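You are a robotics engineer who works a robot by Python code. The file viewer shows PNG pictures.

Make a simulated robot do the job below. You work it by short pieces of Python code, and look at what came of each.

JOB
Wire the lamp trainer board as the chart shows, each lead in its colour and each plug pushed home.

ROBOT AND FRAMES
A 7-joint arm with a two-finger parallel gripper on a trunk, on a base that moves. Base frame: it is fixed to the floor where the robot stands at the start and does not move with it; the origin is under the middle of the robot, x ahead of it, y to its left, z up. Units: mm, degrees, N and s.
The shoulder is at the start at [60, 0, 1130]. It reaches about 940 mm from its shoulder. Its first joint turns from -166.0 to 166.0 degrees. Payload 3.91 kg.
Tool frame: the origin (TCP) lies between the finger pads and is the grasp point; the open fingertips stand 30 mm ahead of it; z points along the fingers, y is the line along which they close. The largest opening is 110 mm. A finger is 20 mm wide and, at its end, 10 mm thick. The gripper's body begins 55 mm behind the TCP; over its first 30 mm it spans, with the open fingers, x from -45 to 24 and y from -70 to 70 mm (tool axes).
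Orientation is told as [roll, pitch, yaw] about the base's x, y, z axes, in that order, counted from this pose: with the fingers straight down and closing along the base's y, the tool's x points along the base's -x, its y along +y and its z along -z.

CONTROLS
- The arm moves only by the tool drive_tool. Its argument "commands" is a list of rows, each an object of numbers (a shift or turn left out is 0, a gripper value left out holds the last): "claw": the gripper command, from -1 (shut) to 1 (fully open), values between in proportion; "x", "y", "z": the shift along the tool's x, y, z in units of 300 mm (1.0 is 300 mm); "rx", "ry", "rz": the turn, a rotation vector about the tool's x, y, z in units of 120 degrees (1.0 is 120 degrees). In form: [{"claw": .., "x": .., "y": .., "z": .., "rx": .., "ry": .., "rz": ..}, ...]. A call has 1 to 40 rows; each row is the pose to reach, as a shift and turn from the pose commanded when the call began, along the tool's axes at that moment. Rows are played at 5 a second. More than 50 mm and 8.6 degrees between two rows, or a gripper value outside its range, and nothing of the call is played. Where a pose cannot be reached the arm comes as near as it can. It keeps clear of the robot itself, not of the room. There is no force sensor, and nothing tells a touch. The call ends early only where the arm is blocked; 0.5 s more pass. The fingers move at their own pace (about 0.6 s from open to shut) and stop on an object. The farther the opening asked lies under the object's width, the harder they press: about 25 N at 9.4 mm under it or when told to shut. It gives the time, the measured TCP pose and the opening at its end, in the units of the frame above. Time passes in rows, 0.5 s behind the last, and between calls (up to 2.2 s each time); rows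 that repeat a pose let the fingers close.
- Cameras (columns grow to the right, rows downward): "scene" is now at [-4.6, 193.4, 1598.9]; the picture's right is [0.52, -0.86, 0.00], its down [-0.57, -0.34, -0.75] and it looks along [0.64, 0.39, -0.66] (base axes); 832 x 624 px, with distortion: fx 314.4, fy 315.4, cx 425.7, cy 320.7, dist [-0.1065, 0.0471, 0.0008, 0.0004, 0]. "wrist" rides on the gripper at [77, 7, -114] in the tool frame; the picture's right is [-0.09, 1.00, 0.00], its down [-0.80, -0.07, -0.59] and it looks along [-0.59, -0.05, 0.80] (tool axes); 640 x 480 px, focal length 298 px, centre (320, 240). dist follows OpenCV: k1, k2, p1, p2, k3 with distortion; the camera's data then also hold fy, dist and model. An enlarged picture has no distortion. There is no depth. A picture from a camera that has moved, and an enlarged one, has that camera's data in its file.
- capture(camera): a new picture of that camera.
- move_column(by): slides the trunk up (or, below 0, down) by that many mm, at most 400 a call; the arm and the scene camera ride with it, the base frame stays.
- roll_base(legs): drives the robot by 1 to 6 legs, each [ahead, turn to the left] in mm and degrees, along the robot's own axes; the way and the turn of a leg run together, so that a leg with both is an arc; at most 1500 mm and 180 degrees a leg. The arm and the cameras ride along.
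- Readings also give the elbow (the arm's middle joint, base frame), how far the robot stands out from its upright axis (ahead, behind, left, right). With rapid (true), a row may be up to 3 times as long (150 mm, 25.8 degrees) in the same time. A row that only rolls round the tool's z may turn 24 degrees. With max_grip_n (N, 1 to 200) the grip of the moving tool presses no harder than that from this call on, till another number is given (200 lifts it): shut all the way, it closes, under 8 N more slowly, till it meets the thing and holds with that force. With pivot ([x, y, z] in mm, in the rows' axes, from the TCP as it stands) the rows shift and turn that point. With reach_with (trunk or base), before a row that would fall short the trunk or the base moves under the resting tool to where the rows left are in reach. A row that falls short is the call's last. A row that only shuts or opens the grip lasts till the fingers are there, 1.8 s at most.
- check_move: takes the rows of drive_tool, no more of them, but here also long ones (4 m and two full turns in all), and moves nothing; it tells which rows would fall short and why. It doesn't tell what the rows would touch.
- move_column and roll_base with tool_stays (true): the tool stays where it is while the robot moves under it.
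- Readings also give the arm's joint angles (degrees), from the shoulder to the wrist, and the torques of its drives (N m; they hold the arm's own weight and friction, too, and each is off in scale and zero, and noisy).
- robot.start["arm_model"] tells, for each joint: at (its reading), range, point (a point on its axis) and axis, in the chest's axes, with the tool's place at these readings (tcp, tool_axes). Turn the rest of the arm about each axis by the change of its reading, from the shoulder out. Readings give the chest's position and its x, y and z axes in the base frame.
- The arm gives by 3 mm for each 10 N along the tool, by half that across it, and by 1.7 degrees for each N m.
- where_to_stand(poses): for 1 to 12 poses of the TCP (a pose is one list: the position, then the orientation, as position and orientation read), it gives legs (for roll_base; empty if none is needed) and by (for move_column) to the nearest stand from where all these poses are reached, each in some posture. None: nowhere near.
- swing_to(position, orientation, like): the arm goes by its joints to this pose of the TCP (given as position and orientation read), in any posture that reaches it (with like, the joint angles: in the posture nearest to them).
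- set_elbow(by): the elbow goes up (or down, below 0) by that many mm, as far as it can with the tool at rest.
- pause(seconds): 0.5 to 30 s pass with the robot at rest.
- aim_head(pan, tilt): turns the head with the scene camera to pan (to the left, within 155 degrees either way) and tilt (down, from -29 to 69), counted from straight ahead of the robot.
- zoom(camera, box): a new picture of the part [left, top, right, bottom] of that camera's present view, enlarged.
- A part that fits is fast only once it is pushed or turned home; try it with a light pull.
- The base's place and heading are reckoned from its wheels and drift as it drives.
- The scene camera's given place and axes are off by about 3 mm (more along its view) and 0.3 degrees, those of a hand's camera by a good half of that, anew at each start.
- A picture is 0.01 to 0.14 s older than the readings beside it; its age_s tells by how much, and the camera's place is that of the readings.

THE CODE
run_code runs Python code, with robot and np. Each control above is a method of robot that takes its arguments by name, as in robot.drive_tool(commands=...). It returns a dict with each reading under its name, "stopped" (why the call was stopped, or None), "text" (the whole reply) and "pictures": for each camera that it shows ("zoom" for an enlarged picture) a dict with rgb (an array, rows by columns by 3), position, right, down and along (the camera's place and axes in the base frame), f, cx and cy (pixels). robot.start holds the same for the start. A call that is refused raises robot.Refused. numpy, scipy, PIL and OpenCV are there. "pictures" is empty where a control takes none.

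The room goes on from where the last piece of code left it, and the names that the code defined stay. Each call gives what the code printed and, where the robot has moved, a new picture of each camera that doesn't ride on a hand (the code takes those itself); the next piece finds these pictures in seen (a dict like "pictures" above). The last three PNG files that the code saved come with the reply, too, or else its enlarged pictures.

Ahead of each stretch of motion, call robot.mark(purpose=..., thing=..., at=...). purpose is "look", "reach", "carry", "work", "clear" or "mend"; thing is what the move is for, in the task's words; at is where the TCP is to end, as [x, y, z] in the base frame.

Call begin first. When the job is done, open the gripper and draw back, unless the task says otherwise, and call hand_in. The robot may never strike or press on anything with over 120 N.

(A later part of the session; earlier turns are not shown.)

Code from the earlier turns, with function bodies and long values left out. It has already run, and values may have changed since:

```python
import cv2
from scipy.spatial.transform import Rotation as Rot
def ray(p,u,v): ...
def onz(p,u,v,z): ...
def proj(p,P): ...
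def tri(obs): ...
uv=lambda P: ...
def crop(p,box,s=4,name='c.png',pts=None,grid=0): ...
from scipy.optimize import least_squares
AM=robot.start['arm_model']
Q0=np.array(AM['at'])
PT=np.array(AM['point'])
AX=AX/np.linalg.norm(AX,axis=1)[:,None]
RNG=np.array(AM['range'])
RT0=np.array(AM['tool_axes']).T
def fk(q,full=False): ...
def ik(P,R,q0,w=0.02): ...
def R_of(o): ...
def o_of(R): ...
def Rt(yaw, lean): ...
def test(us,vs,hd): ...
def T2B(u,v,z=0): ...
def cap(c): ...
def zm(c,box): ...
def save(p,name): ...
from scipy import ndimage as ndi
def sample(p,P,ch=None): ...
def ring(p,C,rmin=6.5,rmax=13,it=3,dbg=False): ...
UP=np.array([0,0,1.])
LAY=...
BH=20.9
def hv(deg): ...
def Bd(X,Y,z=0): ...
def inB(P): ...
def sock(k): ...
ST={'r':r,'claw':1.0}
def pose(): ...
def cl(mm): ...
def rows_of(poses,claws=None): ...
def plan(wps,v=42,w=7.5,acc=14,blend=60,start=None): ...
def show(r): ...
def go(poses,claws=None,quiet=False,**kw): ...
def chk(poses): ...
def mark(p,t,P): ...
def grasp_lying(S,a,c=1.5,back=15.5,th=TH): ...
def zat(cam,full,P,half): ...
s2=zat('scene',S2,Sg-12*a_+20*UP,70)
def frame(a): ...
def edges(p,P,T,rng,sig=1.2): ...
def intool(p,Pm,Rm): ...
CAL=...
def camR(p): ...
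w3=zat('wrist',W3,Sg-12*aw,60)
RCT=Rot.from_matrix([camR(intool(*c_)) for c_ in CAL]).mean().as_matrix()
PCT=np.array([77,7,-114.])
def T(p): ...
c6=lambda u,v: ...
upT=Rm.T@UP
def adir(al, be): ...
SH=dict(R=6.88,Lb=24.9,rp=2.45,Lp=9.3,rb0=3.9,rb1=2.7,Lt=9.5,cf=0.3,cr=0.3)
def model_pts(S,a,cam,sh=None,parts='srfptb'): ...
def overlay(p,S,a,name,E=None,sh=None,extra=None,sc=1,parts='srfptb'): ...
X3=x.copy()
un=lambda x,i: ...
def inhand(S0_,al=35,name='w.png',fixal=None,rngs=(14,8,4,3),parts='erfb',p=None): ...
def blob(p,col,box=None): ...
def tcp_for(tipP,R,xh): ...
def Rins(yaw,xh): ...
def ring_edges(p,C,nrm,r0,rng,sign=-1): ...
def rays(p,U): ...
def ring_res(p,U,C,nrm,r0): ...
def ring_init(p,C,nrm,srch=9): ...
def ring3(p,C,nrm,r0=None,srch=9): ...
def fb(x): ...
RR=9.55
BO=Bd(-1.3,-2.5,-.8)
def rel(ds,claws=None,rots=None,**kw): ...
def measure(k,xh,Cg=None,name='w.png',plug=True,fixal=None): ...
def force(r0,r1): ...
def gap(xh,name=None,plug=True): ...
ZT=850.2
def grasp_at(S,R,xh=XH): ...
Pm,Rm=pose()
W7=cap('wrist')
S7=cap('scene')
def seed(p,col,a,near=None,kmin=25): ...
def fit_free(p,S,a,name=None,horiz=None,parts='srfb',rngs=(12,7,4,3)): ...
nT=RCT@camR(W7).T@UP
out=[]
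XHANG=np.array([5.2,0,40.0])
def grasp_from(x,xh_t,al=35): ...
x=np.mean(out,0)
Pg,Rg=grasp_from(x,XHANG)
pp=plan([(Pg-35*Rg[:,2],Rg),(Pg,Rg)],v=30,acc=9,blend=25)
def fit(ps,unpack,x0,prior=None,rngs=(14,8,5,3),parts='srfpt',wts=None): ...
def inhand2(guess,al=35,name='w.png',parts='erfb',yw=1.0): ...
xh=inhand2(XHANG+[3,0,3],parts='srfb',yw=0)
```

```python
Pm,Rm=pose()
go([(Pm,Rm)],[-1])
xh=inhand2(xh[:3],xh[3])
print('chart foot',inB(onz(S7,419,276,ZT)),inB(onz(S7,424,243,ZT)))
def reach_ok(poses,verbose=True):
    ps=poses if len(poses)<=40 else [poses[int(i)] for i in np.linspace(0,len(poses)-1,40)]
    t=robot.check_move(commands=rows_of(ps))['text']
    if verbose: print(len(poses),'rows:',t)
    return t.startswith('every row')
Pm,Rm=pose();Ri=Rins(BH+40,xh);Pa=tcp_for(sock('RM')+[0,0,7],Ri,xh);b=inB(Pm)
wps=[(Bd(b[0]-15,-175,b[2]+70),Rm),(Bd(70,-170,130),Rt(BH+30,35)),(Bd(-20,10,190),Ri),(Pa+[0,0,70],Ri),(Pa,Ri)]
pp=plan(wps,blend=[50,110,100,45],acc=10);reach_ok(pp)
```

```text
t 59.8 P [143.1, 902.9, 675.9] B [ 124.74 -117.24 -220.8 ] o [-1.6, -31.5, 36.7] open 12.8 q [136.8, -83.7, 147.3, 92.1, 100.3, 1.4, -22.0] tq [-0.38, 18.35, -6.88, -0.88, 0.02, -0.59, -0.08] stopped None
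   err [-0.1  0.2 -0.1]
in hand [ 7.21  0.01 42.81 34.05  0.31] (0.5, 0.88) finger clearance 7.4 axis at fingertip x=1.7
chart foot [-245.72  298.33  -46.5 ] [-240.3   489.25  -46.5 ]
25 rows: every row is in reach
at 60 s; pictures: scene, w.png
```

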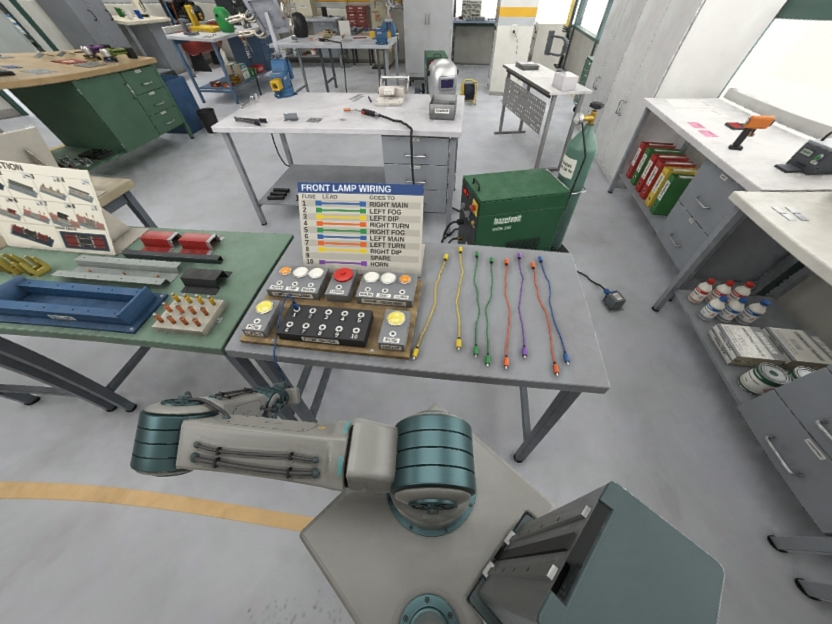

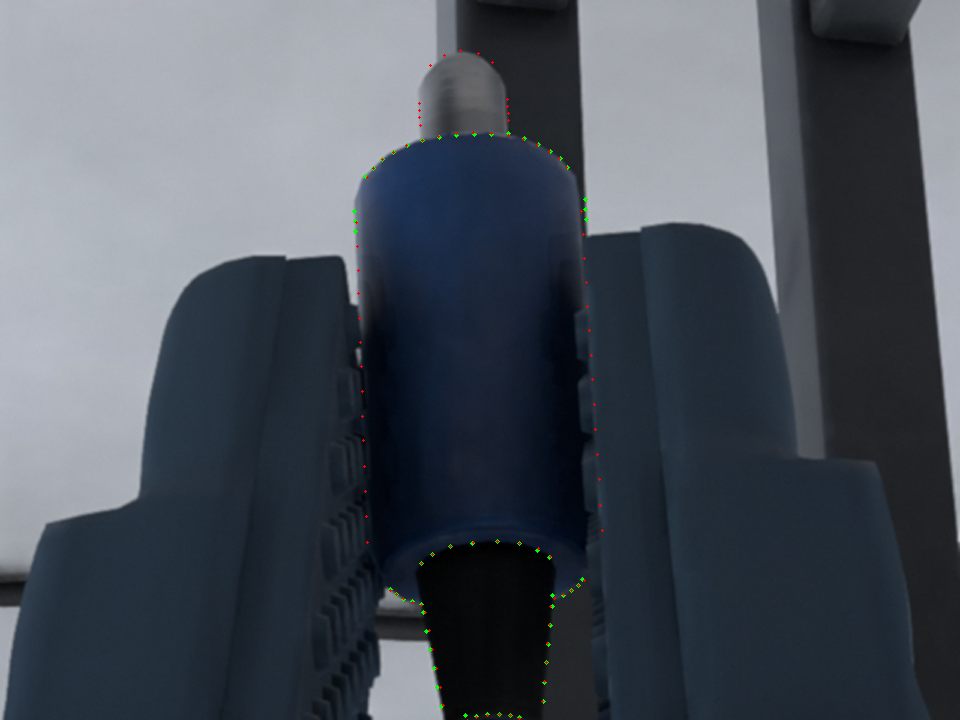

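```python
mark('carry','blue lead, second plug to RIGHT MAIN',Pa)
go(pp)
def measure(k,xh,Cg=None,name='w.png',plug=True,srch=7):
    Pm,Rm=pose()
    if plug: xh=inhand2(xh[:3],xh[3],name=None)
    Wf=cap('wrist');CAL.append((Wf,Pm,Rm));nT=RCT@camR(Wf).T@UP;ST['W']=Wf
    Cg=Rm.T@(sock(k)-Pm) if Cg is None else Cg
    p=zat('wrist',T(Wf),Cg*.8+.2*xh[:3],53.4)
    C,U,q=ring3(T(p),Cg,nT,srch=srch)
    a=adir(*xh[3:5]);tip=xh[:3]+SH['Lp']*a;d=C-tip;h=-(d@nT);lat=d+h*nT;fw=np.cross([0,1,0],nT)
    print('ring',C,q,'board',inB(Pm+Rm@C)-[*LAY[k],0],'| tip height %.2f  off fwd %.2f side %.2f | tilt %.1f %.1f'%(h,lat@fw,lat[1],np.degrees(a@fw),np.degrees(a[1]+nT[1])))
    im=overlay(T(p),xh[:3],a,None,U,sc=1,extra=[C,tip-h*nT])
    if name: save(np.hstack([im,Wf['rgb']]),name)
    ST['rq']=q
    return C,nT,xh
C,nT,xh=measure('RM',xh)
S8=cap('scene');s8=zat('scene',S8,Bd(0,80,20),85);save(s8,'s.png')
```

```text
t 65.1 P [473.3, 783.4, 953.2] B [-104.69  148.6    56.5 ] o [-0.3, -34.2, 61.0] open 12.8 q [163.9, -65.8, 111.7, 110.1, 111.6, 57.6, -92.3] tq [-0.07, 16.34, -10.14, -1.94, 0.59, -0.08, -0.08] stopped None
   err [-2.28  0.97  0.22]
in hand [ 7.06 -0.13 43.17 34.46  0.04] (0.48, 0.83) finger clearance 7.6 axis at fingertip x=1.2
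ring [14.74 -3.35 56.87] (83, 0.04) board [0.24 1.77 1.2 ] | tip height 5.86  off fwd 1.38 side -3.25 | tilt -0.4 -0.2
at 65 s; pictures: scene, w.png, s.png
```

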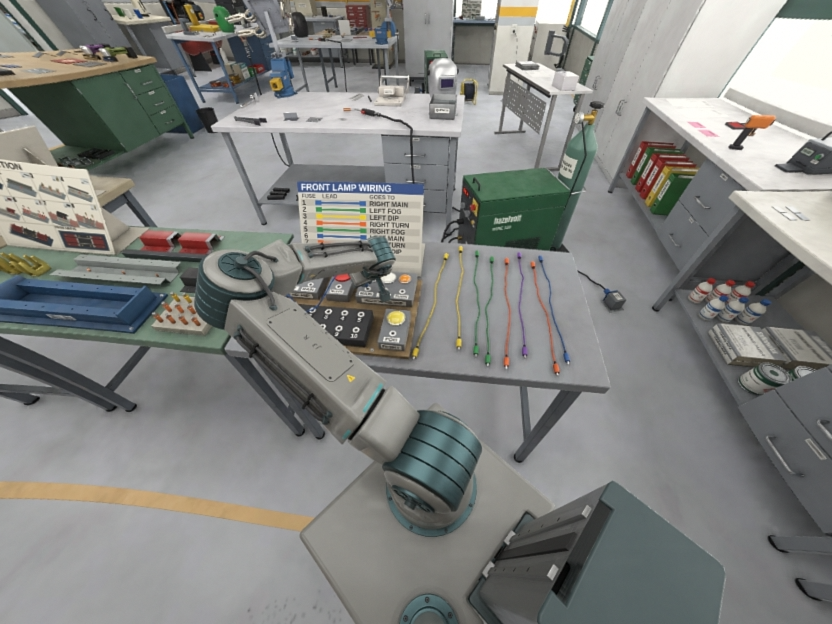

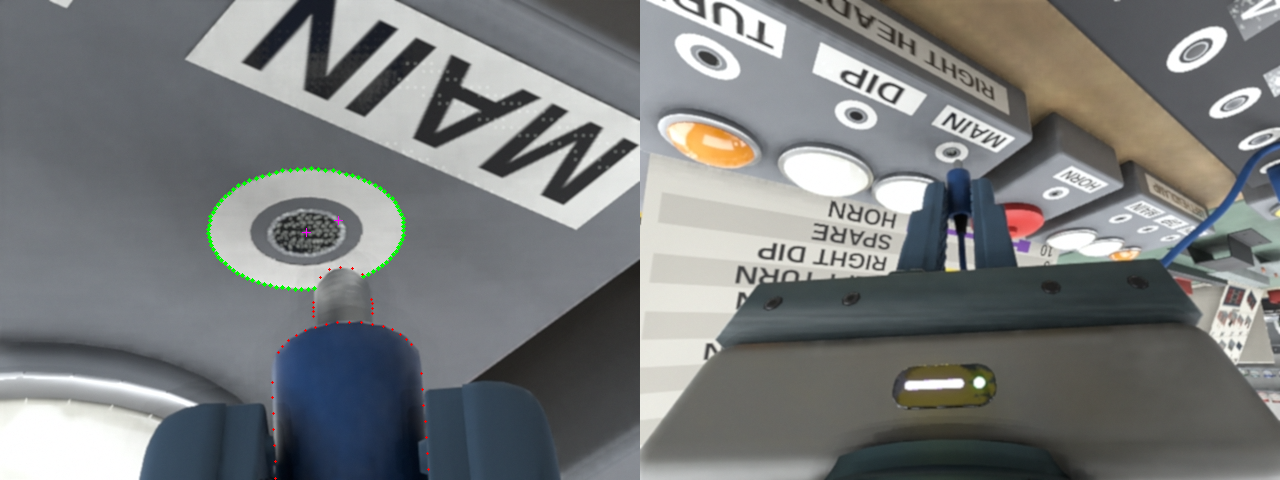

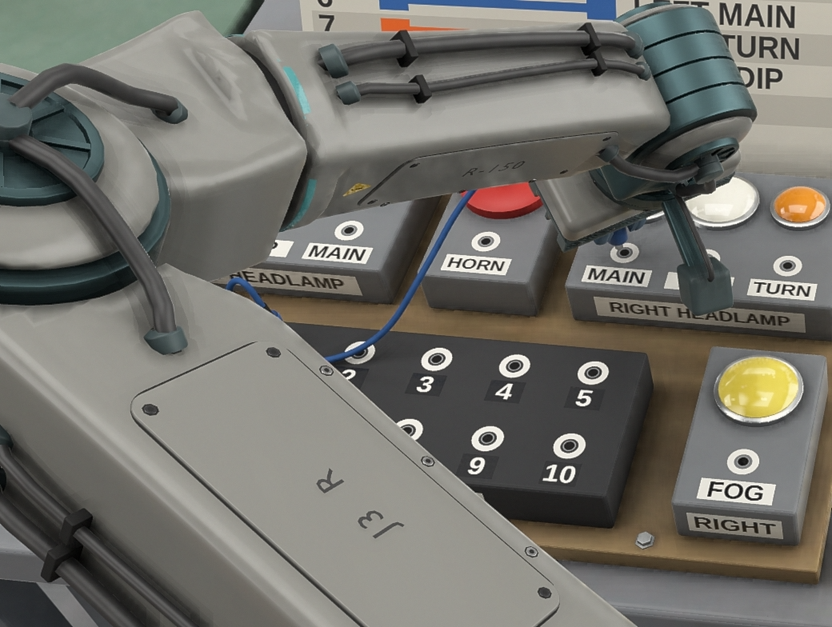

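```python
def insert(k,C,nT,xh,thing,over=10.5):
    a=adir(*xh[3:5]);tip=xh[:3]+SH['Lp']*a;d=C-tip;h=-(d@nT);lat=d+h*nT;H=h+SH['Lp']-.2
    Pm,Rm=pose();mark('work','push the %s home in %s'%(thing,k),Pm+Rm@(lat-H*nT))
    ds=([lat*.7-max(h-4,0)*.4*nT] if np.linalg.norm(lat)>2 or h>8 else [])+[lat-max(h-2.5,0)*nT,lat-(h+2)*nT,lat-(h+8)*nT,lat-(H+5)*nT,lat-(H+over)*nT,lat-(H+over)*nT,lat-(H+4)*nT,lat-(H+.5)*nT]
    r0=ST['r'];rel(ds);print('force',force(r0,ST['r'])[0])
    return gap(xh,'w.png')
def gap(xh,name=None):
    xh=inhand2(xh[:3],xh[3],name=None);Wf=ST['W'];nT=RCT@camR(Wf).T@UP
    a=adir(*xh[3:5]);p=T(zat('wrist',T(Wf),xh[:3]-2*a,53.4))
    e1=PCT-xh[:3];e1=e1-(e1@nT)*nT;e1/=np.linalg.norm(e1);e2=np.cross(nT,e1)
    ph_=np.radians(np.linspace(-40,40,17));D=np.cos(ph_)[:,None]*e1+np.sin(ph_)[:,None]*e2
    gs=np.arange(-1.2,9,.02);I=np.nan_to_num(sample(p,xh[:3]+RR*D[:,None,:]+gs[None,:,None]*a)).min(-1)
    dg=-ndi.gaussian_filter1d(I,5,axis=1,order=1,mode='nearest').mean(0)
    pk=[i for i in range(1,len(gs)-1) if dg[i]>dg[i-1] and dg[i]>=dg[i+1] and dg[i]>.4*dg.max()];g=gs[pk[0]] if pk else 99
    print('gap %.2f'%g,[float(round(gs[i],2)) for i in pk],'tilt %.1f'%np.degrees(a@np.cross([0,1,0],nT)))
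    if name: save(np.hstack([overlay(p,xh[:3],a,None,None,sc=1,extra=(xh[:3]+RR*D+g*a)[::2],parts='f'),Wf['rgb']]),name)
    return g,xh
g,xh=insert('RIGHT MAIN',C,nT,xh,'blue plug')
```

```text
t 67.1 P [477.7, 782.4, 936.3] B [-107.2   152.35   39.6 ] o [-0.2, -34.3, 61.2] open 12.8 q [163.9, -70.2, 110.1, 109.5, 114.9, 61.0, -92.4] tq [-0.32, 16.31, -10.69, -1.24, 0.38, -0.12, -0.04] stopped None
   err [ 0.86 -0.66 -0.97]
force [ 1.54  1.75 -1.42]
in hand [ 7.09 -0.07 43.49 35.65  0.5 ] (0.41, 0.78) finger clearance 7.7 axis at fingertip x=0.6
gap -0.02 [-0.02] tilt -1.3
at 67 s; pictures: scene, w.png
```

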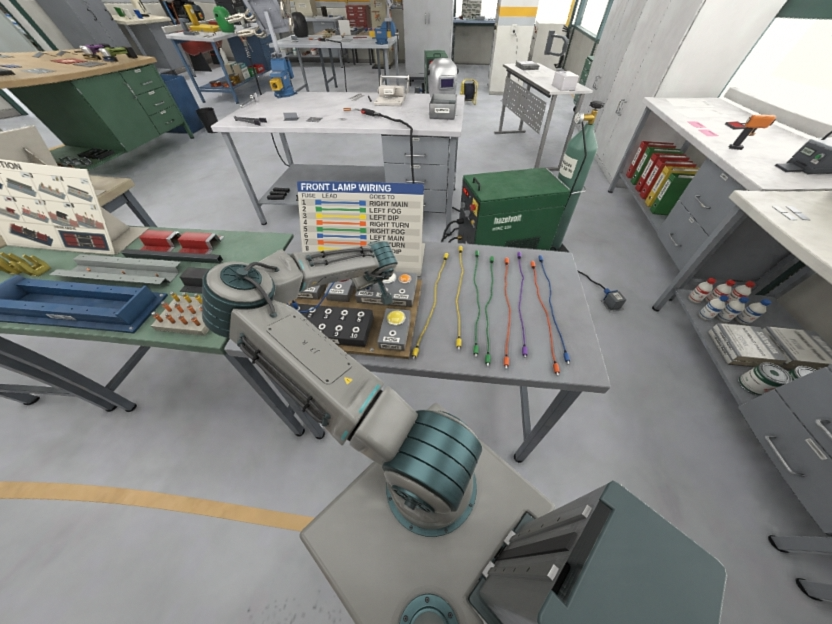

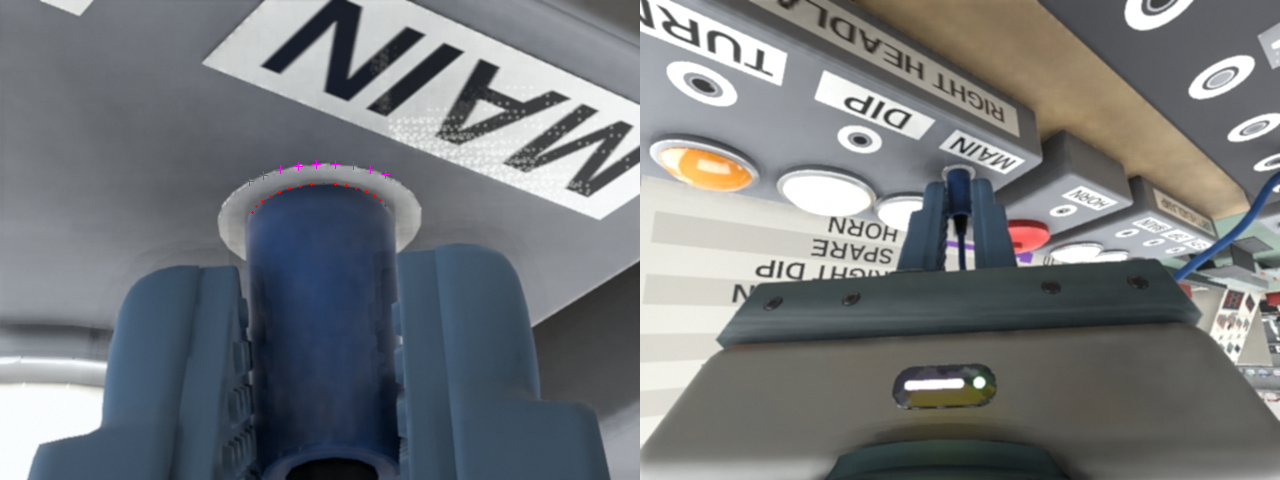

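```python
CH=np.array([45.2,301.5,1129.8]);RC=Rot.from_euler('z',73.5,degrees=True).as_matrix()
def fkJ(q):
    R=np.eye(3);t=np.zeros(3);pts=[];axs=[]
    for i in range(7):
        pts.append(R@PT[i]+t);axs.append(R@AX[i])
        Ri=Rot.from_rotvec(AX[i]*np.radians(q[i]-Q0[i])).as_matrix();t=t+R@(PT[i]-Ri@PT[i]);R=R@Ri
    p=R@np.array(AM['tcp'])+t;pts=np.array(pts);axs=np.array(axs)
    return p,R@RT0,np.r_[np.cross(axs,p-pts).T,300*axs.T],pts
def fkw(q):
    p,R,_,pts=fkJ(q);return CH+RC@p,RC@R,CH+pts@RC.T
def sim(q,poses,Wt=np.ones(7),k0=0.0,qn=None,sub=2):
    q=np.array(q,float);out=[];qn=RNG.mean(1) if qn is None else qn
    for P,R in poses:
        P=RC.T@(P-CH);R=RC.T@R
        for it in range(sub+2):
            p,r_,J,_=fkJ(q);e_=np.r_[P-p,300*Rot.from_matrix(R@r_.T).as_rotvec()]*(1/(sub-it) if it<sub else 1)
            Jw=J/Wt;Jp=(Jw.T@np.linalg.inv(Jw@Jw.T+25*np.eye(6)))/Wt[:,None]
            dq=np.degrees(Jp@e_)
            if k0 and it<sub: dq+=(np.eye(7)-Jp@J)@(k0*(qn-q))
            q=np.clip(q+dq,RNG[:,0],RNG[:,1])
        out.append(q.copy())
    return np.array(out)
BOo=np.array([299.0,830.3,897.5]);Bo=lambda X,Y,z:Bd(X,Y,z)-BO+BOo
qa=[3.8,0.9,-2.3,124.1,0,55,-6.1];qb=[79.3,83.4,-33.4,30.3,-1.3,113.1,-43.8];qc=[77.9,84.9,-32.7,40.1,-1.6,101.8,-42.4];qd=[93.7,.4,-25.5,110.8,38.1,63.8,-89.7];qe=[154.5,-63,119.4,101,106.4,61.6,-104.9]
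s_=lambda q:fkw(q)[:2]
p1=plan([(np.array([605,132.3,940.5]),R_of([0,55,19]))],start=s_(qa))
p2=plan([(s_(qc)[0]+[0,0,60],Rt(21,-50)),(Bo(-760,-50,283),Rt(21,22)),(Bo(-690,-120,353),Rt(28,35))],v=36,acc=10,start=s_(qc))
Ri_=Rt(BH+75,35.8);Pa_=Bo(81.8,53.3,56.3)
p3=plan([(Bo(-360,-60,385),Rt(BH+35,35)),(Bo(-20,-190,370),Rt(BH+70,35)),(Bo(70,-190,110),Ri_),(Pa_+[0,0,30],Ri_),(Pa_,Ri_)],v=40,acc=8,blend=[150,110,70,20],start=s_(qd))
DATA=[(qa,p1,qb),(qc,p2,qd),(qd,p3,qe)]
for k0,qn in((0,None),(.02,None),(.02,Q0)):
    for q0_,pp_,q1_ in DATA: print(k0,np.round(sim(q0_,pp_,k0=k0,qn=qn)[-1]),q1_)
```

```text
0 [ 79.  84. -34.  29.  -0. 114. -44.] [79.3, 83.4, -33.4, 30.3, -1.3, 113.1, -43.8]
0 [ 95.   0. -24. 111.  38.  64. -90.] [93.7, 0.4, -25.5, 110.8, 38.1, 63.8, -89.7]
0 [ 39.  48.  33. 101.  -4.   8. -40.] [154.5, -63, 119.4, 101, 106.4, 61.6, -104.9]
0.02 [ 80.  84. -30.  29.  -4. 114. -42.] [79.3, 83.4, -33.4, 30.3, -1.3, 113.1, -43.8]
0.02 [ 95.   0. -24. 111.  38.  64. -90.] [93.7, 0.4, -25.5, 110.8, 38.1, 63.8, -89.7]
0.02 [ 35.  46.  27. 101.  25.   9. -66.] [154.5, -63, 119.4, 101, 106.4, 61.6, -104.9]
0.02 [ 80.  84. -30.  29.  -4. 114. -42.] [79.3, 83.4, -33.4, 30.3, -1.3, 113.1, -43.8]
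0.02 [ 95.   0. -25. 111.  38.  64. -90.] [93.7, 0.4, -25.5, 110.8, 38.1, 63.8, -89.7]
0.02 [ 35.  47.  28. 101.  21.   9. -63.] [154.5, -63, 119.4, 101, 106.4, 61.6, -104.9]
at 67 s; pictures: none, as the robot has not moved
```

```python
def ikw(P,R,q0,w3=0.02):
    return ik(RC.T@(P-CH),RC.T@R,np.array(q0,float))
def carry_wps(Pg,Rg,k,psi,xh,h=7,zt=340,Yf=-175):
    X,Y=LAY[k];b=inB(Pg);yaw0=o_of(Rg)[2];Ri=Rins(BH+psi,xh);Pa=tcp_for(sock(k)+[0,0,h],Ri,xh);ba=inB(Pa)
    Xd=max(X+10,-20)
    wps=[(Pg+[0,0,50],Rg),(Bd(b[0]+15,-50,zt),Rt(BH+5,-38)),(Bd(-230,-140,zt+10),Rt(BH+25,-30)),(Bd(Xd,Yf,190),Rt(BH+psi*.8,5)),(Bd(ba[0],-60,135),Rt(BH+psi,30)),(Pa+[0,0,60],Ri),(Pa,Ri)]
    return wps,[40,120,120,90,60,35]
def summ(Q): print('  min',np.round(Q.min(0)),'max',np.round(Q.max(0)),'end',np.round(Q[-1]),'maxstep',np.round(np.abs(np.diff(Q,axis=0)).max(0)))
xh0=np.array([2.6,0,40.6,35,0])
for X0,k,psi in((-478,'2',75),(-396,'3',75),(-530,'4',75),(-445,'5',75),(-700,'6',75)):
    Pg_,Rg_=grasp_lying(Bd(X0,-45,-40),-hv(BH),c=1.2,back=14.5)
    az=np.degrees(np.arctan2(*(RC.T@(Pg_-CH)-[60,0,0])[1::-1]))
    q0_,_=ikw(Pg_,Rg_,[-az,60,0,85,0,90,0]);print(k,np.round(q0_))
    wps,bl=carry_wps(Pg_,Rg_,k,psi,xh0);pp_=plan(wps,blend=bl,start=(Pg_,Rg_),v=42,acc=10);Q=sim(q0_,pp_);print(len(pp_),end='');summ(Q)
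    Rh=Rt(BH+15,35);Sh_=Bd(LAY[k][0]+25,-100,-261);Ph=Sh_-Rh@XHANG;Pm_,Rm_=pp_[-1]
    p2=plan([(Pm_-55*Rm_[:,2]+[0,0,10],Rm_),(Bd(LAY[k][0]-10,-190,70),Rt(BH+45,35)),(Ph-70*Rh[:,2],Rh),(Ph,Rh)],blend=[40,100,30],start=pp_[-1]);Q2=sim(Q[-1],p2);summ(Q2)
```

```text
2 [ 66.  61.   0.  89. -11.  84.  -6.]
35  min [ 23.   0.   0.  90. -24.   7. -26.] max [ 66.  61.  45. 121.   3. 102.  13.] end [ 49.  48.  40. 108. -24.   7. -26.] maxstep [ 8.  6.  3.  5.  4. 10.  9.]
  min [-22.  25.  -3. 103. -24. -34. -26.] max [ 55.  76.  45. 137.  56.   9.   2.] end [-19.  76.  -3. 103.  55. -32.   1.] maxstep [16.  7. 12.  6. 13.  8.  6.]
3 [57. 60.  0. 92. -4. 83. -2.]
32  min [ 24.   0.   0.  92.  -7.   6. -47.] max [ 58.  59.  45. 127.   3. 103.   5.] end [ 56.  46.  41. 113.  -6.   6. -47.] maxstep [11.  6.  6.  5.  4.  9. 14.]
  min [  5.  25.  19. 111.  -6. -57. -47.] max [ 62.  78.  46. 145.  49.   8. -11.] end [  6.  78.  19. 111.  46. -54. -12.] maxstep [11.  8.  5.  7. 10.  8.  5.]
4 [ 71.  62.   0.  86. -15.  86.  -9.]
35  min [ 34.  -1.   0.  86. -15.   6. -57.] max [ 72.  62.  51. 132.   6. 102.   2.] end [ 65.  46.  44. 118.  -2.   6. -57.] maxstep [12.  7.  7.  6.  6. 10. 15.]
  min [ 20.  26.  27. 118.  -2. -70. -57.] max [ 72.  83.  50. 147.  42.   9. -16.] end [ 20.  83.  27. 118.  37. -65. -18.] maxstep [ 8.  9.  3.  7.  9. 10.  5.]
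5 [62. 61.  0. 91. -8. 83. -4.]
33  min [ 30.  -0.   0.  91.  -8.   8. -85.] max [ 74.  60.  49. 136.  29. 103.   1.] end [ 71.  44.  43. 121.  22.   8. -85.] maxstep [16.  7.  9.  6. 14. 10. 26.]
  min [ 40.  34.  36. 121.  22. -85. -85.] max [ 83.  92.  69. 147.  42.  12. -30.] end [ 40.  92.  36. 124.  27. -78. -32.] maxstep [ 9.  9.  6.  8.  4. 13.  7.]
6 [ 84.  71.  -2.  65. -25.  94. -23.]
40  min [ 23.  -1.  -2.  65. -38.   1. -35.] max [ 87.  70.  43. 114.   2. 102.  22.] end [ 35.  44.  32. 111. -38.   1.  -1.] maxstep [ 5.  6.  4.  5.  5. 10.  6.]
  min [-47.  27. -30.  94. -38. -14.  -1.] max [ 41.  83.  38. 129.  47.   4.  31.] end [-42.  83. -30.  94.  47.  -6.  31.] maxstep [23.  7. 20.  6. 15.  6.  6.]
at 67 s; pictures: none, as the robot has not moved
```

```python
def carry_wps(Pg,Rg,k,psi,xh,h=7,zt=420,Yf=-178,Xd=None,zl=125):
    X,Y=LAY[k];b=inB(Pg);Ri=Rins(BH+psi,xh);Pa=tcp_for(sock(k)+[0,0,h],Ri,xh);ba=inB(Pa)
    Xd=max(X+5,20) if Xd is None else Xd
    wps=[(Pg+[0,0,45],Rg),(Bd(b[0]+5,90,zt-30),Rt(BH+0,-8)),(Bd(-150,60,zt),Rt(BH+28,-3)),(Bd(Xd+15,Yf,zt-30),Rt(BH+60,4)),(Bd(Xd-15,Yf,zl),Rt(BH+psi,30)),(Pa+[0,0,55],Ri),(Pa,Ri)]
    return wps,[40,150,150,130,110,40]
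for X0,k,psi in((-478,'2',75),(-396,'3',75),(-530,'4',75),(-445,'5',75),(-700,'6',75)):
    Pg_,Rg_=grasp_lying(Bd(X0,-45,-40),-hv(BH),c=1.2,back=14.5)
    az=np.degrees(np.arctan2(*(RC.T@(Pg_-CH)-[60,0,0])[1::-1]))
    q0_,_=ikw(Pg_,Rg_,[-az,60,0,85,0,90,0]);print(k,np.round(q0_))
    wps,bl=carry_wps(Pg_,Rg_,k,psi,xh0);pp_=plan(wps,blend=bl,start=(Pg_,Rg_),v=46,acc=10);Q=sim(q0_,pp_);print(len(pp_),end='');summ(Q)
    Rh=Rt(BH+15,35);Sh_=Bd(LAY[k][0]+25,-100,-261);Ph=Sh_-Rh@XHANG;Pm_,Rm_=pp_[-1]
    p2=plan([(Pm_-55*Rm_[:,2]+[0,0,10],Rm_),(Bd(LAY[k][0]-10,-190,70),Rt(BH+45,35)),(Ph-70*Rh[:,2],Rh),(Ph,Rh)],blend=[40,100,30],start=pp_[-1]);Q2=sim(Q[-1],p2);summ(Q2)
S9=cap('scene');s9=zm('scene',[405,290,585,400]);save(s9,'s.png')
```

```text
2 [ 66.  61.   0.  89. -11.  84.  -6.]
40  min [ 23.   8.   0.  78. -20.   4. -29.] max [ 68.  61.  43. 129.  -3.  92.   7.] end [ 48.  48.  39. 108. -20.   7. -29.] maxstep [ 6.  6.  2.  8.  2. 13.  4.]
  min [-20.  25.  -1. 103. -20. -35. -29.] max [ 54.  76.  44. 137.  57.   9.  -0.] end [-17.  76.  -1. 103.  55. -33.  -1.] maxstep [16.  7. 11.  6. 12.  8.  6.]
3 [57. 60.  0. 92. -4. 83. -2.]
38  min [ 22.   3.   0.  77.  -4.   3. -56.] max [ 58.  59.  43. 135.  15.  93.   2.] end [ 55.  46.  39. 113.   3.   6. -56.] maxstep [ 9.  6.  6.  8.  5. 13. 11.]
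  min [ 10.  26.  24. 111.   3. -61. -56.] max [ 61.  80.  44. 145.  49.   8. -15.] end [ 11.  80.  24. 111.  45. -58. -17.] maxstep [9. 8. 3. 7. 9. 8. 5.]
4 [ 71.  62.   0.  86. -15.  86.  -9.]
41  min [ 30.   3.   0.  77. -15.   2. -51.] max [ 74.  62.  49. 136.   7.  93.   3.] end [ 65.  46.  44. 118.  -8.   6. -51.] maxstep [ 8.  6.  4.  8.  3. 13.  8.]
  min [ 17.  25.  25. 118.  -8. -68. -51.] max [ 73.  82.  51. 147.  42.   9. -13.] end [ 18.  82.  25. 118.  38. -64. -15.] maxstep [10.  9.  3.  7. 10.  9.  5.]
5 [62. 61.  0. 91. -8. 83. -4.]
40  min [ 25.   3.   0.  78.  -8.   2. -63.] max [ 76.  60.  52. 137.  15.  92.   2.] end [ 74.  46.  47. 121.  -1.   7. -63.] maxstep [10.  6.  7.  8.  5. 13. 12.]
  min [ 32.  27.  30. 121.  -1. -79. -63.] max [ 83.  87.  56. 147.  37.  11. -21.] end [ 33.  87.  30. 124.  29. -73. -23.] maxstep [ 9. 11.  5.  8.  7. 13.  5.]
6 [ 84.  71.  -2.  65. -25.  94. -23.]
45  min [ 22.  14.  -2.  58. -40.   1. -31.] max [ 88.  70.  45. 123.  -6.  99.  15.] end [ 35.  44.  33. 111. -40.   1.   1.] maxstep [ 7.  5.  5.  8.  6. 13.  4.]
  min [-47.  27. -30.  94. -41. -14.   1.] max [ 41.  83.  38. 129.  45.   4.  33.] end [-43.  83. -30.  94.  45.  -6.  33.] maxstep [23.  7. 20.  6. 15.  6.  6.]
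at 67 s; pictures: s.png
```

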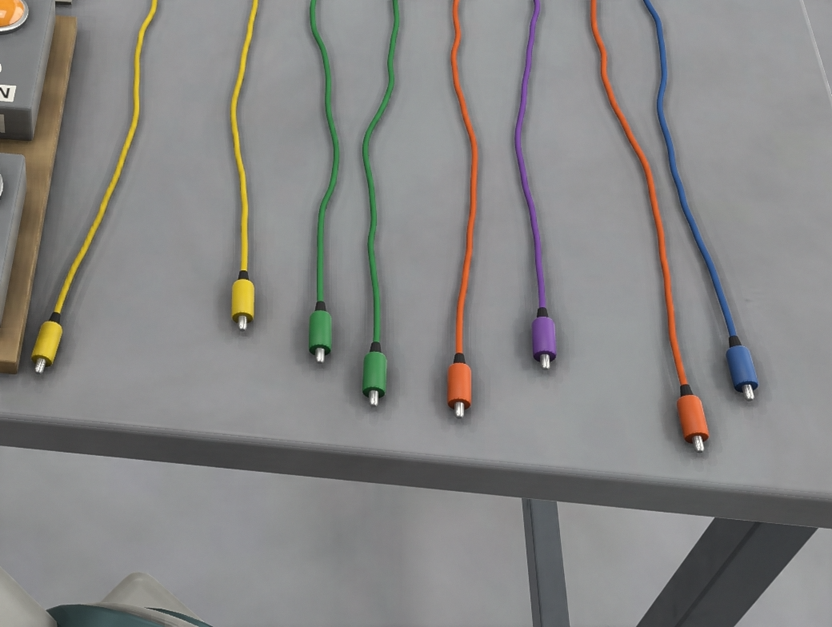

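```python
def lying_from_scene(p,tip,boot):
    t=onz(p,*tip,ZT+7+SOFF[2]);b=onz(p,*boot,ZT+7+SOFF[2]);a=(t-b)/np.linalg.norm(t-b)
    S=(t+b)/2+a*(45.6/2-9.8)-SOFF;S[2]=ZT+7
    return S,a
SOFF=np.array([0,0,4.]);S_,a_=lying_from_scene(s2,(405,369),(382,289));SOFF[:2]=(S_-[550,106.9,857.2])[:2];print(SOFF)
NEAR={k:lying_from_scene(s9,*v) for k,v in dict(y1=((39,373),(56,313)),y2=((242,331),(244,271)),g1=((319,362),(321,302)),g2=((374,405),(376,342)),o1=((459,417),(460,354)),p=((546,368),(542,308)),o2=((699,451),(685,385)),b1=((752,400),(733,337))).items()}
for k,(S_,a_) in NEAR.items(): print(k,inB(S_),round(np.degrees(np.arctan2(-a_[1],-a_[0]))-BH,1))
Sg,ag=NEAR['g2'];Pg,Rg=grasp_lying(Sg,ag,c=1.2,back=14.5)
Pw=Pg+120*UP-40*ag
az=np.degrees(np.arctan2(*(RC.T@(Pw-CH)-[60,0,0])[1::-1]));ql,_=ikw(Pw,Rg,[-az,60,0,85,0,90,0]);print(ql)
Pm,Rm=pose();Pu=Pm-60*Rm[:,2]+[0,0,70]
pp=[(Pm,Rm)]+plan([(Pm-45*Rm[:,2]+[0,0,5],Rm),(Pu,Rm)],blend=30)
q1=sim(ST['r']['joint angles'],pp)[-1];print(q1)
for f in np.linspace(0,1,9): print(inB(fkw(q1+(ql-q1)*f)[0]))
reach_ok(pp)
```

```text
[0.72 1.3  4.  ]
y1 [-278.13  -40.6   -39.5 ] -5.5
y2 [-397.72    5.18  -39.5 ] 1.2
g1 [-445.83  -13.    -39.5 ] -0.8
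g2 [-479.05  -39.71  -39.5 ] -2.1
o1 [-529.19  -42.44  -39.5 ] -3.5
p [-583.13   -1.5   -39.5 ] -1.8
o2 [-665.92  -49.43  -39.5 ] 1.6
b1 [-702.36  -10.24  -39.5 ] 4.3
[ 65.73  52.66   0.53  81.33  -9.11 100.46  -7.47]
[158.03 -58.89  98.04 114.18  99.97  65.01 -87.16]
[-128.91  126.43  159.17]
[-90.6   87.96 304.13]
[-114.73   44.4   414.11]
[-183.77   20.12  470.94]
[-269.9    22.22  466.14]
[-347.8    40.09  404.28]
[-405.44   54.23  303.75]
[-446.56   50.89  192.69]
[-481.8    33.57  100.1 ]
8 rows: every row is in reach
at 67 s; pictures: scene
```

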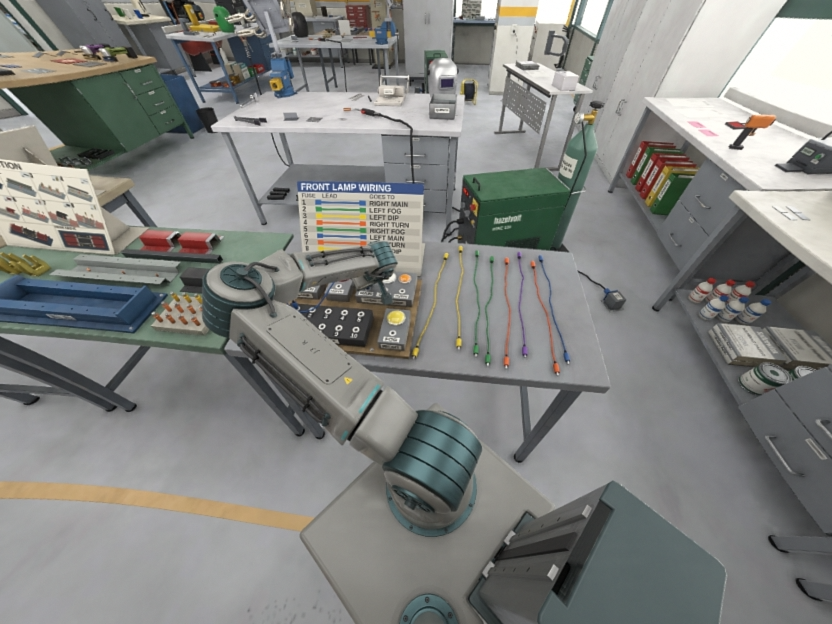

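```python
mark('clear','blue plug in RIGHT MAIN',Pu)
go(pp,[cl(30)]*len(pp))
mark('reach','green lead, first plug',Pg)
try:
    r=robot.swing_to(position=[float(v) for v in Pw],orientation=[float(v) for v in o_of(Rg)],like=[float(v) for v in ql]);ST['r']=r;show(r)
except robot.Refused as ex: print('refused',ex)
def board_view(name='s.png'):
    S=cap('scene');s=zm('scene',[245,255,425,375]);save(s,name);return s
sb=board_view()
```

```text
t 69.3 P [462.1, 753.4, 1056.6] B [-128.72  127.44  159.9 ] o [-0.2, -34.2, 61.2] open 29.7 q [157.9, -58.7, 97.9, 114.0, 99.5, 65.0, -86.8] tq [0.01, 14.06, -9.55, -2.54, 0.62, 0.0, -0.07] stopped None
   err [0.87 0.53 0.73]
t 74.4 P [500.1, 390.2, 996.4] B [-481.58   33.37   99.7 ] o [-0.4, 55.0, 18.3] open 29.7 q [65.6, 52.8, 0.3, 81.4, -8.9, 100.2, -7.2] tq [0.32, -18.7, -0.02, -3.91, -0.13, 1.08, -0.12] stopped None
at 74 s; pictures: scene, s.png
```

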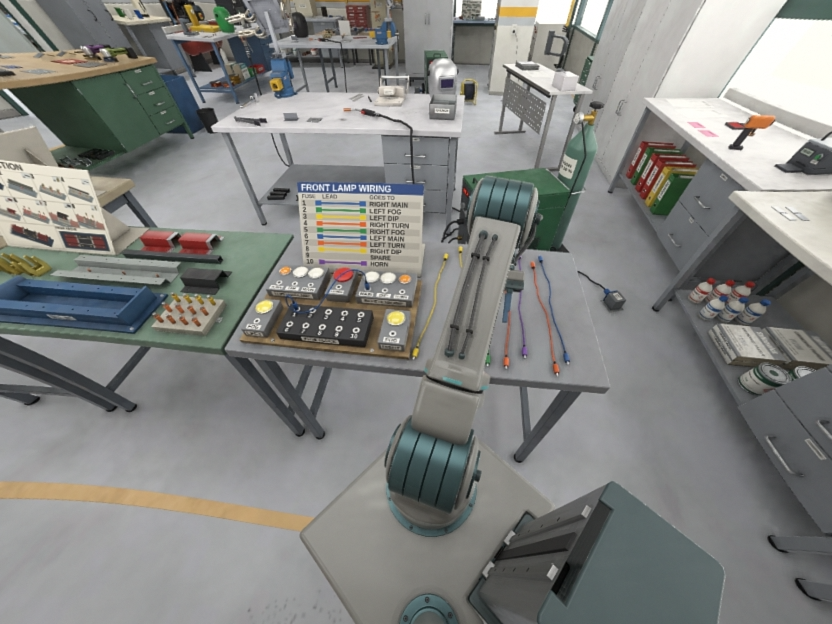

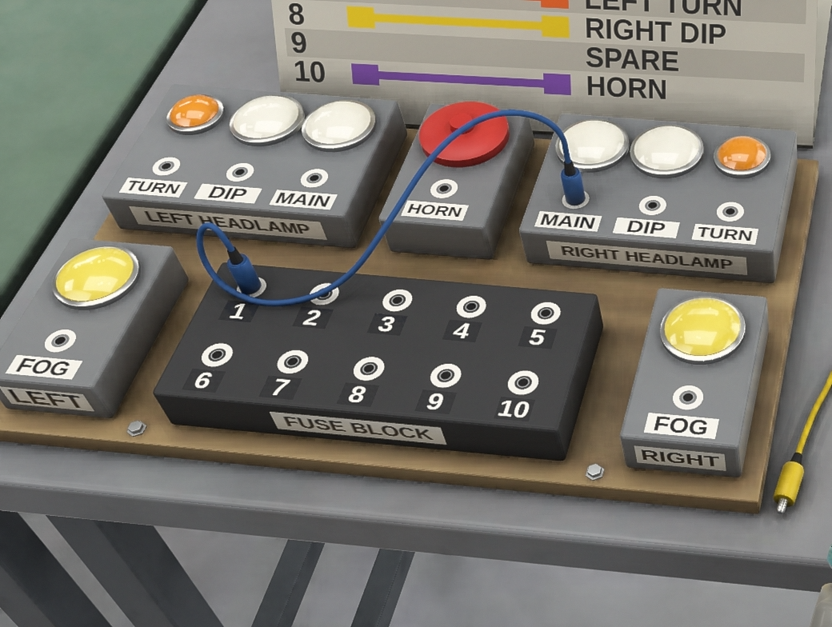

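```python
Wrm=ST['W'];Pm,Rm=pose();W10=cap('wrist');CAL.append((W10,Pm,Rm))
s10=zm('scene',[280,285,350,337]);save(s10,'s.png')
def meas_lying(col,Sg,ag,name='w.png'):
    Pm,Rm=pose();Wf=cap('wrist');nT=RCT@camR(Wf).T@UP;St=Rm.T@(Sg-Pm);at=Rm.T@ag
    p=T(zat('wrist',T(Wf),St-12*at,53.4))
    S_,a_=seed(p,col,at,near=proj(p,St-13*at)[0],kmin=25)
    x,q=fit_free(p,S_,a_,None,horiz=nT)
    if name: save(np.hstack([overlay(p,x[:3],adir(*x[3:5]),None),Wf['rgb']]),name)
    Sw=Pm+Rm@x[:3];print('plug',x,q,'world',inB(Sw),'vs guess',inB(Sw)-inB(Sg));ST['q']=q
    return x,nT
x,nT=meas_lying('green',Sg,ag)
crop(Wrm,[480,0,640,300],4,'c.png')
```

```text
plug [-74.21   3.85 146.42  37.11   0.31] (0.24, 1.0) world [-475.25  -43.82  -45.08] vs guess [ 3.8  -4.1  -5.58]
at 74 s; pictures: s.png, w.png, c.png
```

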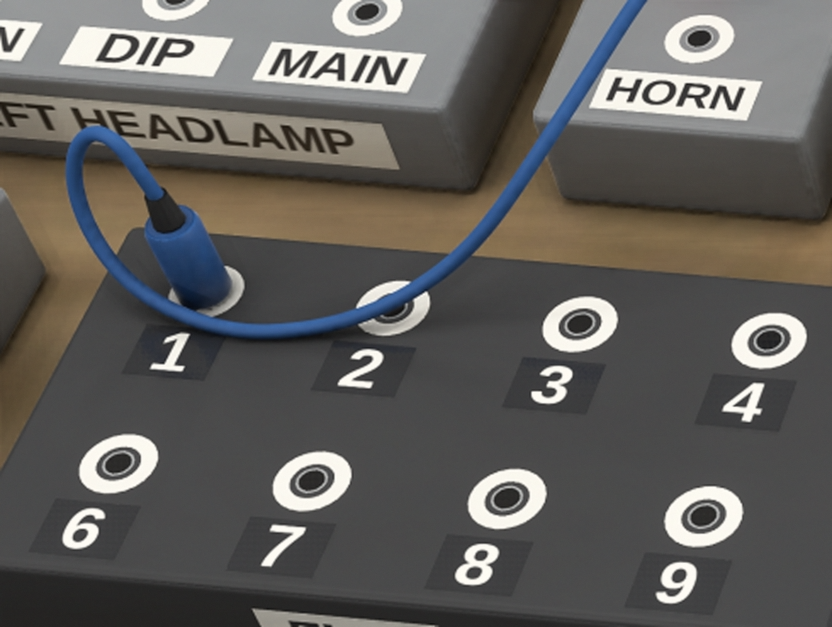

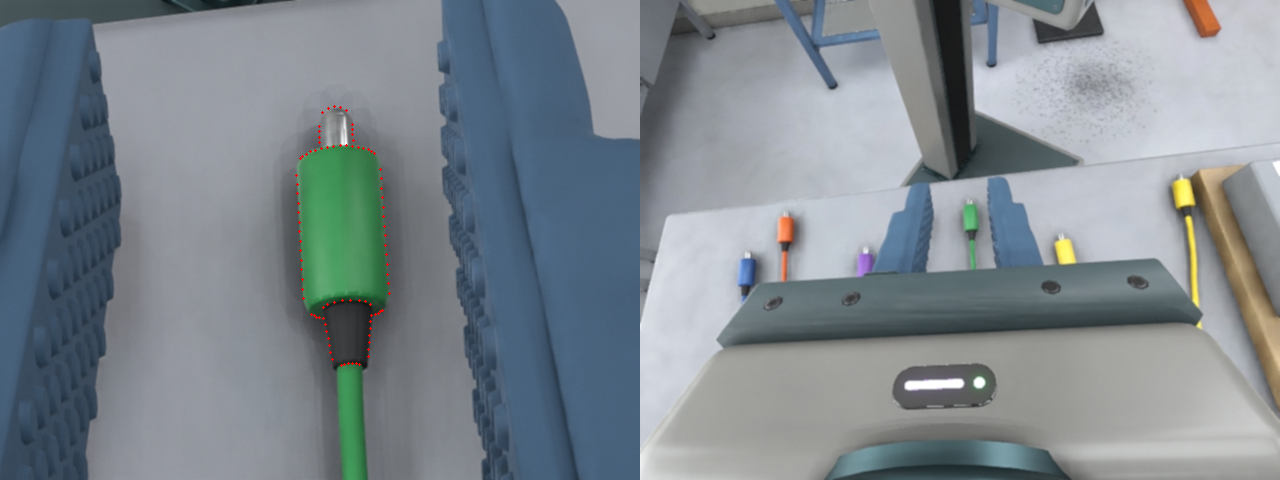

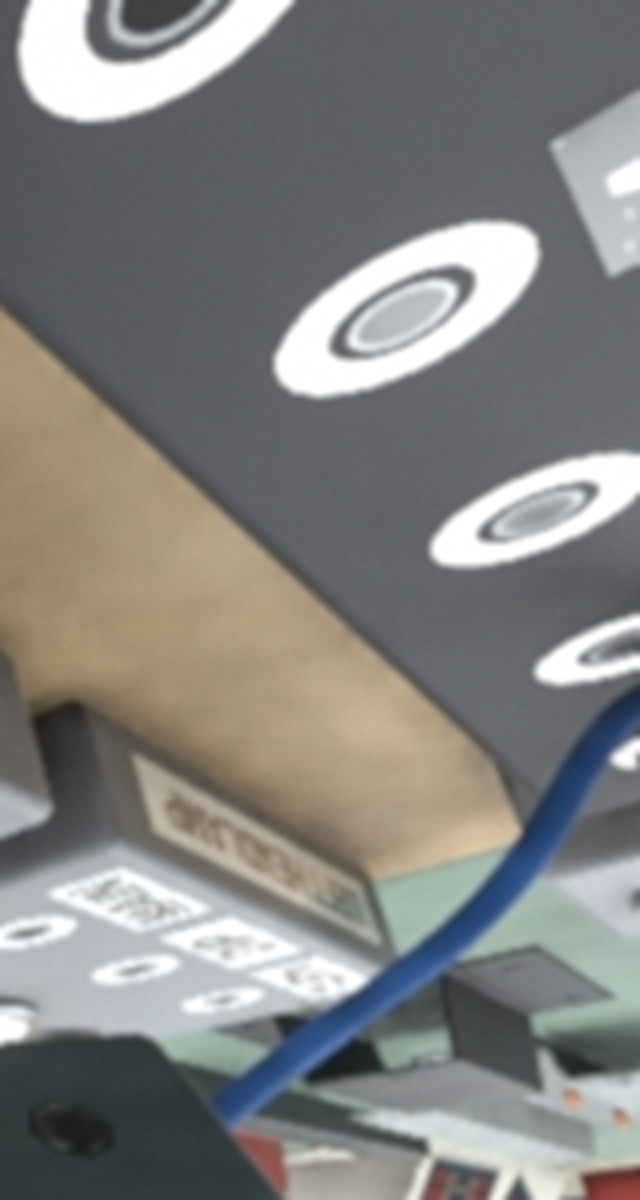

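```python
XLY=np.array([2.6,0,40.6])+2.5*adir(35,0)-0.3*np.array([-.82,0,.57])*-1*0
Pg,Rg=grasp_from(x,XLY);print(inB(Pg),o_of(Rg))
ag=pose()[1]@adir(*x[3:5]);Sg=pose()[0]+pose()[1]@x[:3]
Rg=Rt(o_of(Rg)[2],-55);Pg=Sg-Rg@XLY
pp=plan([(Pg+22*UP-6*ag,Rg)],acc=10)
if reach_ok(pp): go(pp,[cl(27)]*len(pp))
x,nT=meas_lying('green',Sg,ag)
# cable of lead 1 near socket 2
def skel_pts(p,col,box=None):
    m=blob(p,col);dt=cv2.distanceTransform(m.astype(np.uint8),cv2.DIST_L2,5);mx=(dt>=ndi.maximum_filter(dt,3)-.3)&(dt>1.5)
    yy,xx=np.nonzero(mx);U=np.c_[xx,yy].astype(float)
    if box: U=U[(U[:,0]>box[0])&(U[:,0]<box[2])&(U[:,1]>box[1])&(U[:,1]<box[3])]
    return U
offS=np.mean([ring(s10,onz(s10,*v,897))[0]-sock(k) for k,v in {'3':(580,324),'7':(312,481),'8':(507,497),'6':(119,463)}.items()],0);print('scene offset',offS)
s10c=dict(s10,position=s10['position']-offS)
Us=np.array([(250,331),(300,329),(350,319),(400,299),(440,274),(480,233),(520,184),(560,124),(600,62),(635,8)],float)
from scipy.interpolate import interp1d
Ud=interp1d(np.arange(10),Us,axis=0,kind='cubic')(np.linspace(0,9,200))
for u,v in [(635,705),(590,755),(550,830),(500,900),(430,960),(330,1030),(230,1110)]:
    uw=(480+u/4,v/4);rs=[tri([(Wrm,*uw),(s10c,*U_)]) for U_ in Ud];i=np.argmin([r_[1][0] for r_ in rs]);print(inB(rs[i][0]),round(rs[i][1][0],2))
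```

```text
[-476.88   -5.85  -25.31] [-0.44 57.11 17.95]
7 rows: every row is in reach
t 76.2 P [465.0, 382.6, 894.5] B [-476.16   -2.13   -2.2 ] o [0.7, 55.2, 18.5] open 26.8 q [65.7, 60.3, -0.3, 87.2, -8.1, 87.3, -6.1] tq [0.03, -18.83, -0.35, -3.02, -0.17, 1.02, -0.08] stopped None
   err [-1.86  0.66 -0.06]
plug [-10.34  -1.01  57.74  36.77  -0.02] (0.3, 0.97) world [-474.73  -43.63  -43.65] vs guess [0.52 0.18 1.43]
scene offset [ 6.81 -4.08  0.3 ]
[27.42 61.05 19.8 ] 0.0
[20.03 65.97 26.75] 0.04
[10.93 70.81 37.03] 0.13
[ 4.01 76.32 45.53] 0.13
[-1.42 83.38 51.92] 0.05
[-7.4  93.25 58.72] 0.03
[-14.59 103.44  67.1 ] 0.12
at 76 s; pictures: scene, w.png
```

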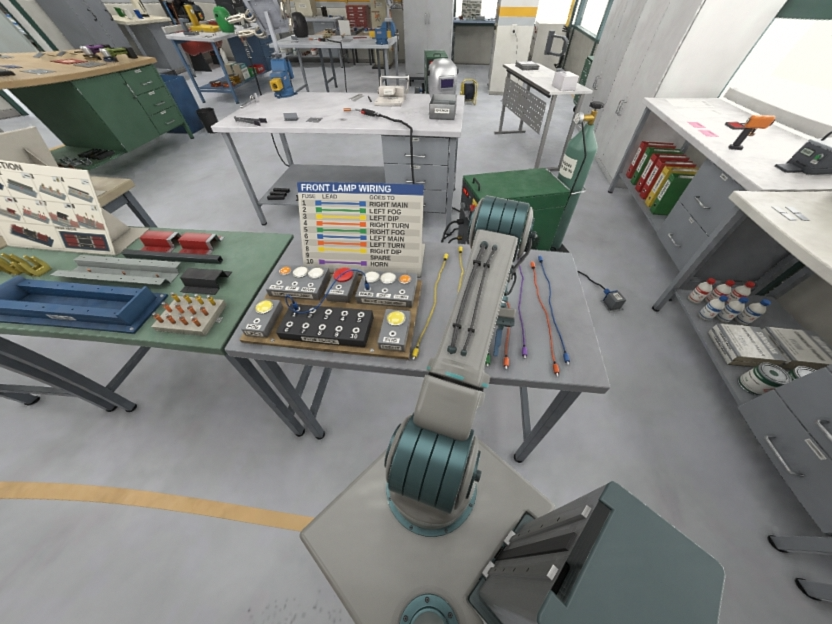

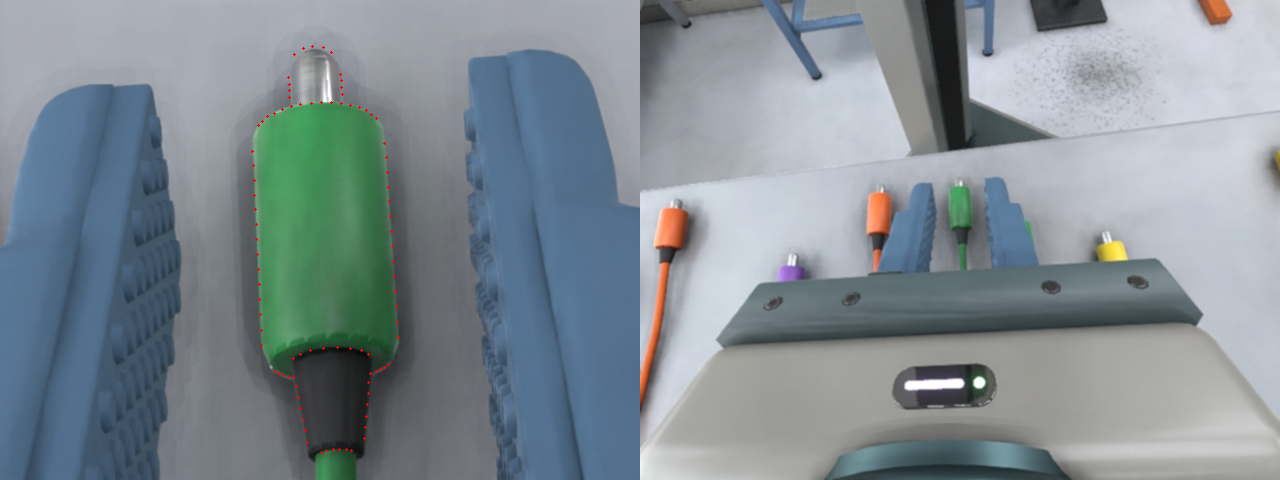

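```python
Pm,Rm=pose();Wf=cap('wrist');nT=RCT@camR(Wf).T@UP
pz=T(zat('wrist',T(Wf),x[:3]-12*adir(35,0),53.4))
def al_h(nT,be):  # angle that makes the axis level
    f=lambda al:adir(al[0],be)@nT
    return least_squares(f,[35.]).x[0]
for nm,p_,x_,n_ in(('green',pz,x,nT),('blue',T(w3),np.r_[PCT+(X3[:3]-PCT)*1.018,35,0],upT)):
    al=al_h(n_,0)
    un=lambda x,i:(x[:3],adir(al,x[3]),dict(SH,R=SH['R']+x[4],rb0=SH['rb0']+x[5],rb1=SH['rb1']+x[5]))
    xx,Es,q=fit([p_],un,[*x_[:3],0,0,0],rngs=(7,4,3),parts='srfb');print(nm,al,xx,q)
    S_,a_,sh=un(xx,0);P,T_,tg=model_pts(S_,a_,PCT,sh,'s');U=proj(p_,P)
    for j in (5,19):
        u,v=U[j];print(np.round(u,1),[tuple(int(c) for c in p_['rgb'][int(round(v)),int(round(u))+d]) for d in range(-4,5)])
```

```text
green 34.70799461684459 [-9.76 -0.94 56.19 -0.11 -0.06 -0.03] (0.23, 0.96)
390.0 [(58, 92, 68), (62, 93, 72), (68, 95, 78), (73, 94, 82), (69, 83, 77), (63, 70, 69), (62, 65, 67), (65, 67, 69), (66, 68, 71)]
254.7 [(77, 81, 84), (76, 82, 83), (74, 84, 80), (78, 98, 87), (92, 125, 103), (94, 138, 106), (87, 138, 101), (80, 137, 94), (75, 135, 90)]
blue 34.89852570040654 [-9.18 -0.42 48.55 -0.58  0.   -0.01] (0.18, 0.99)
378.3 [(46, 59, 86), (53, 65, 89), (65, 74, 96), (71, 80, 98), (70, 77, 90), (64, 69, 77), (64, 66, 71), (65, 68, 72), (66, 68, 72)]
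252.5 [(79, 82, 89), (79, 81, 89), (77, 80, 89), (76, 81, 94), (79, 90, 112), (86, 103, 136), (79, 102, 142), (65, 91, 135), (58, 84, 131)]
at 76 s; pictures: 182_zoom.png
```

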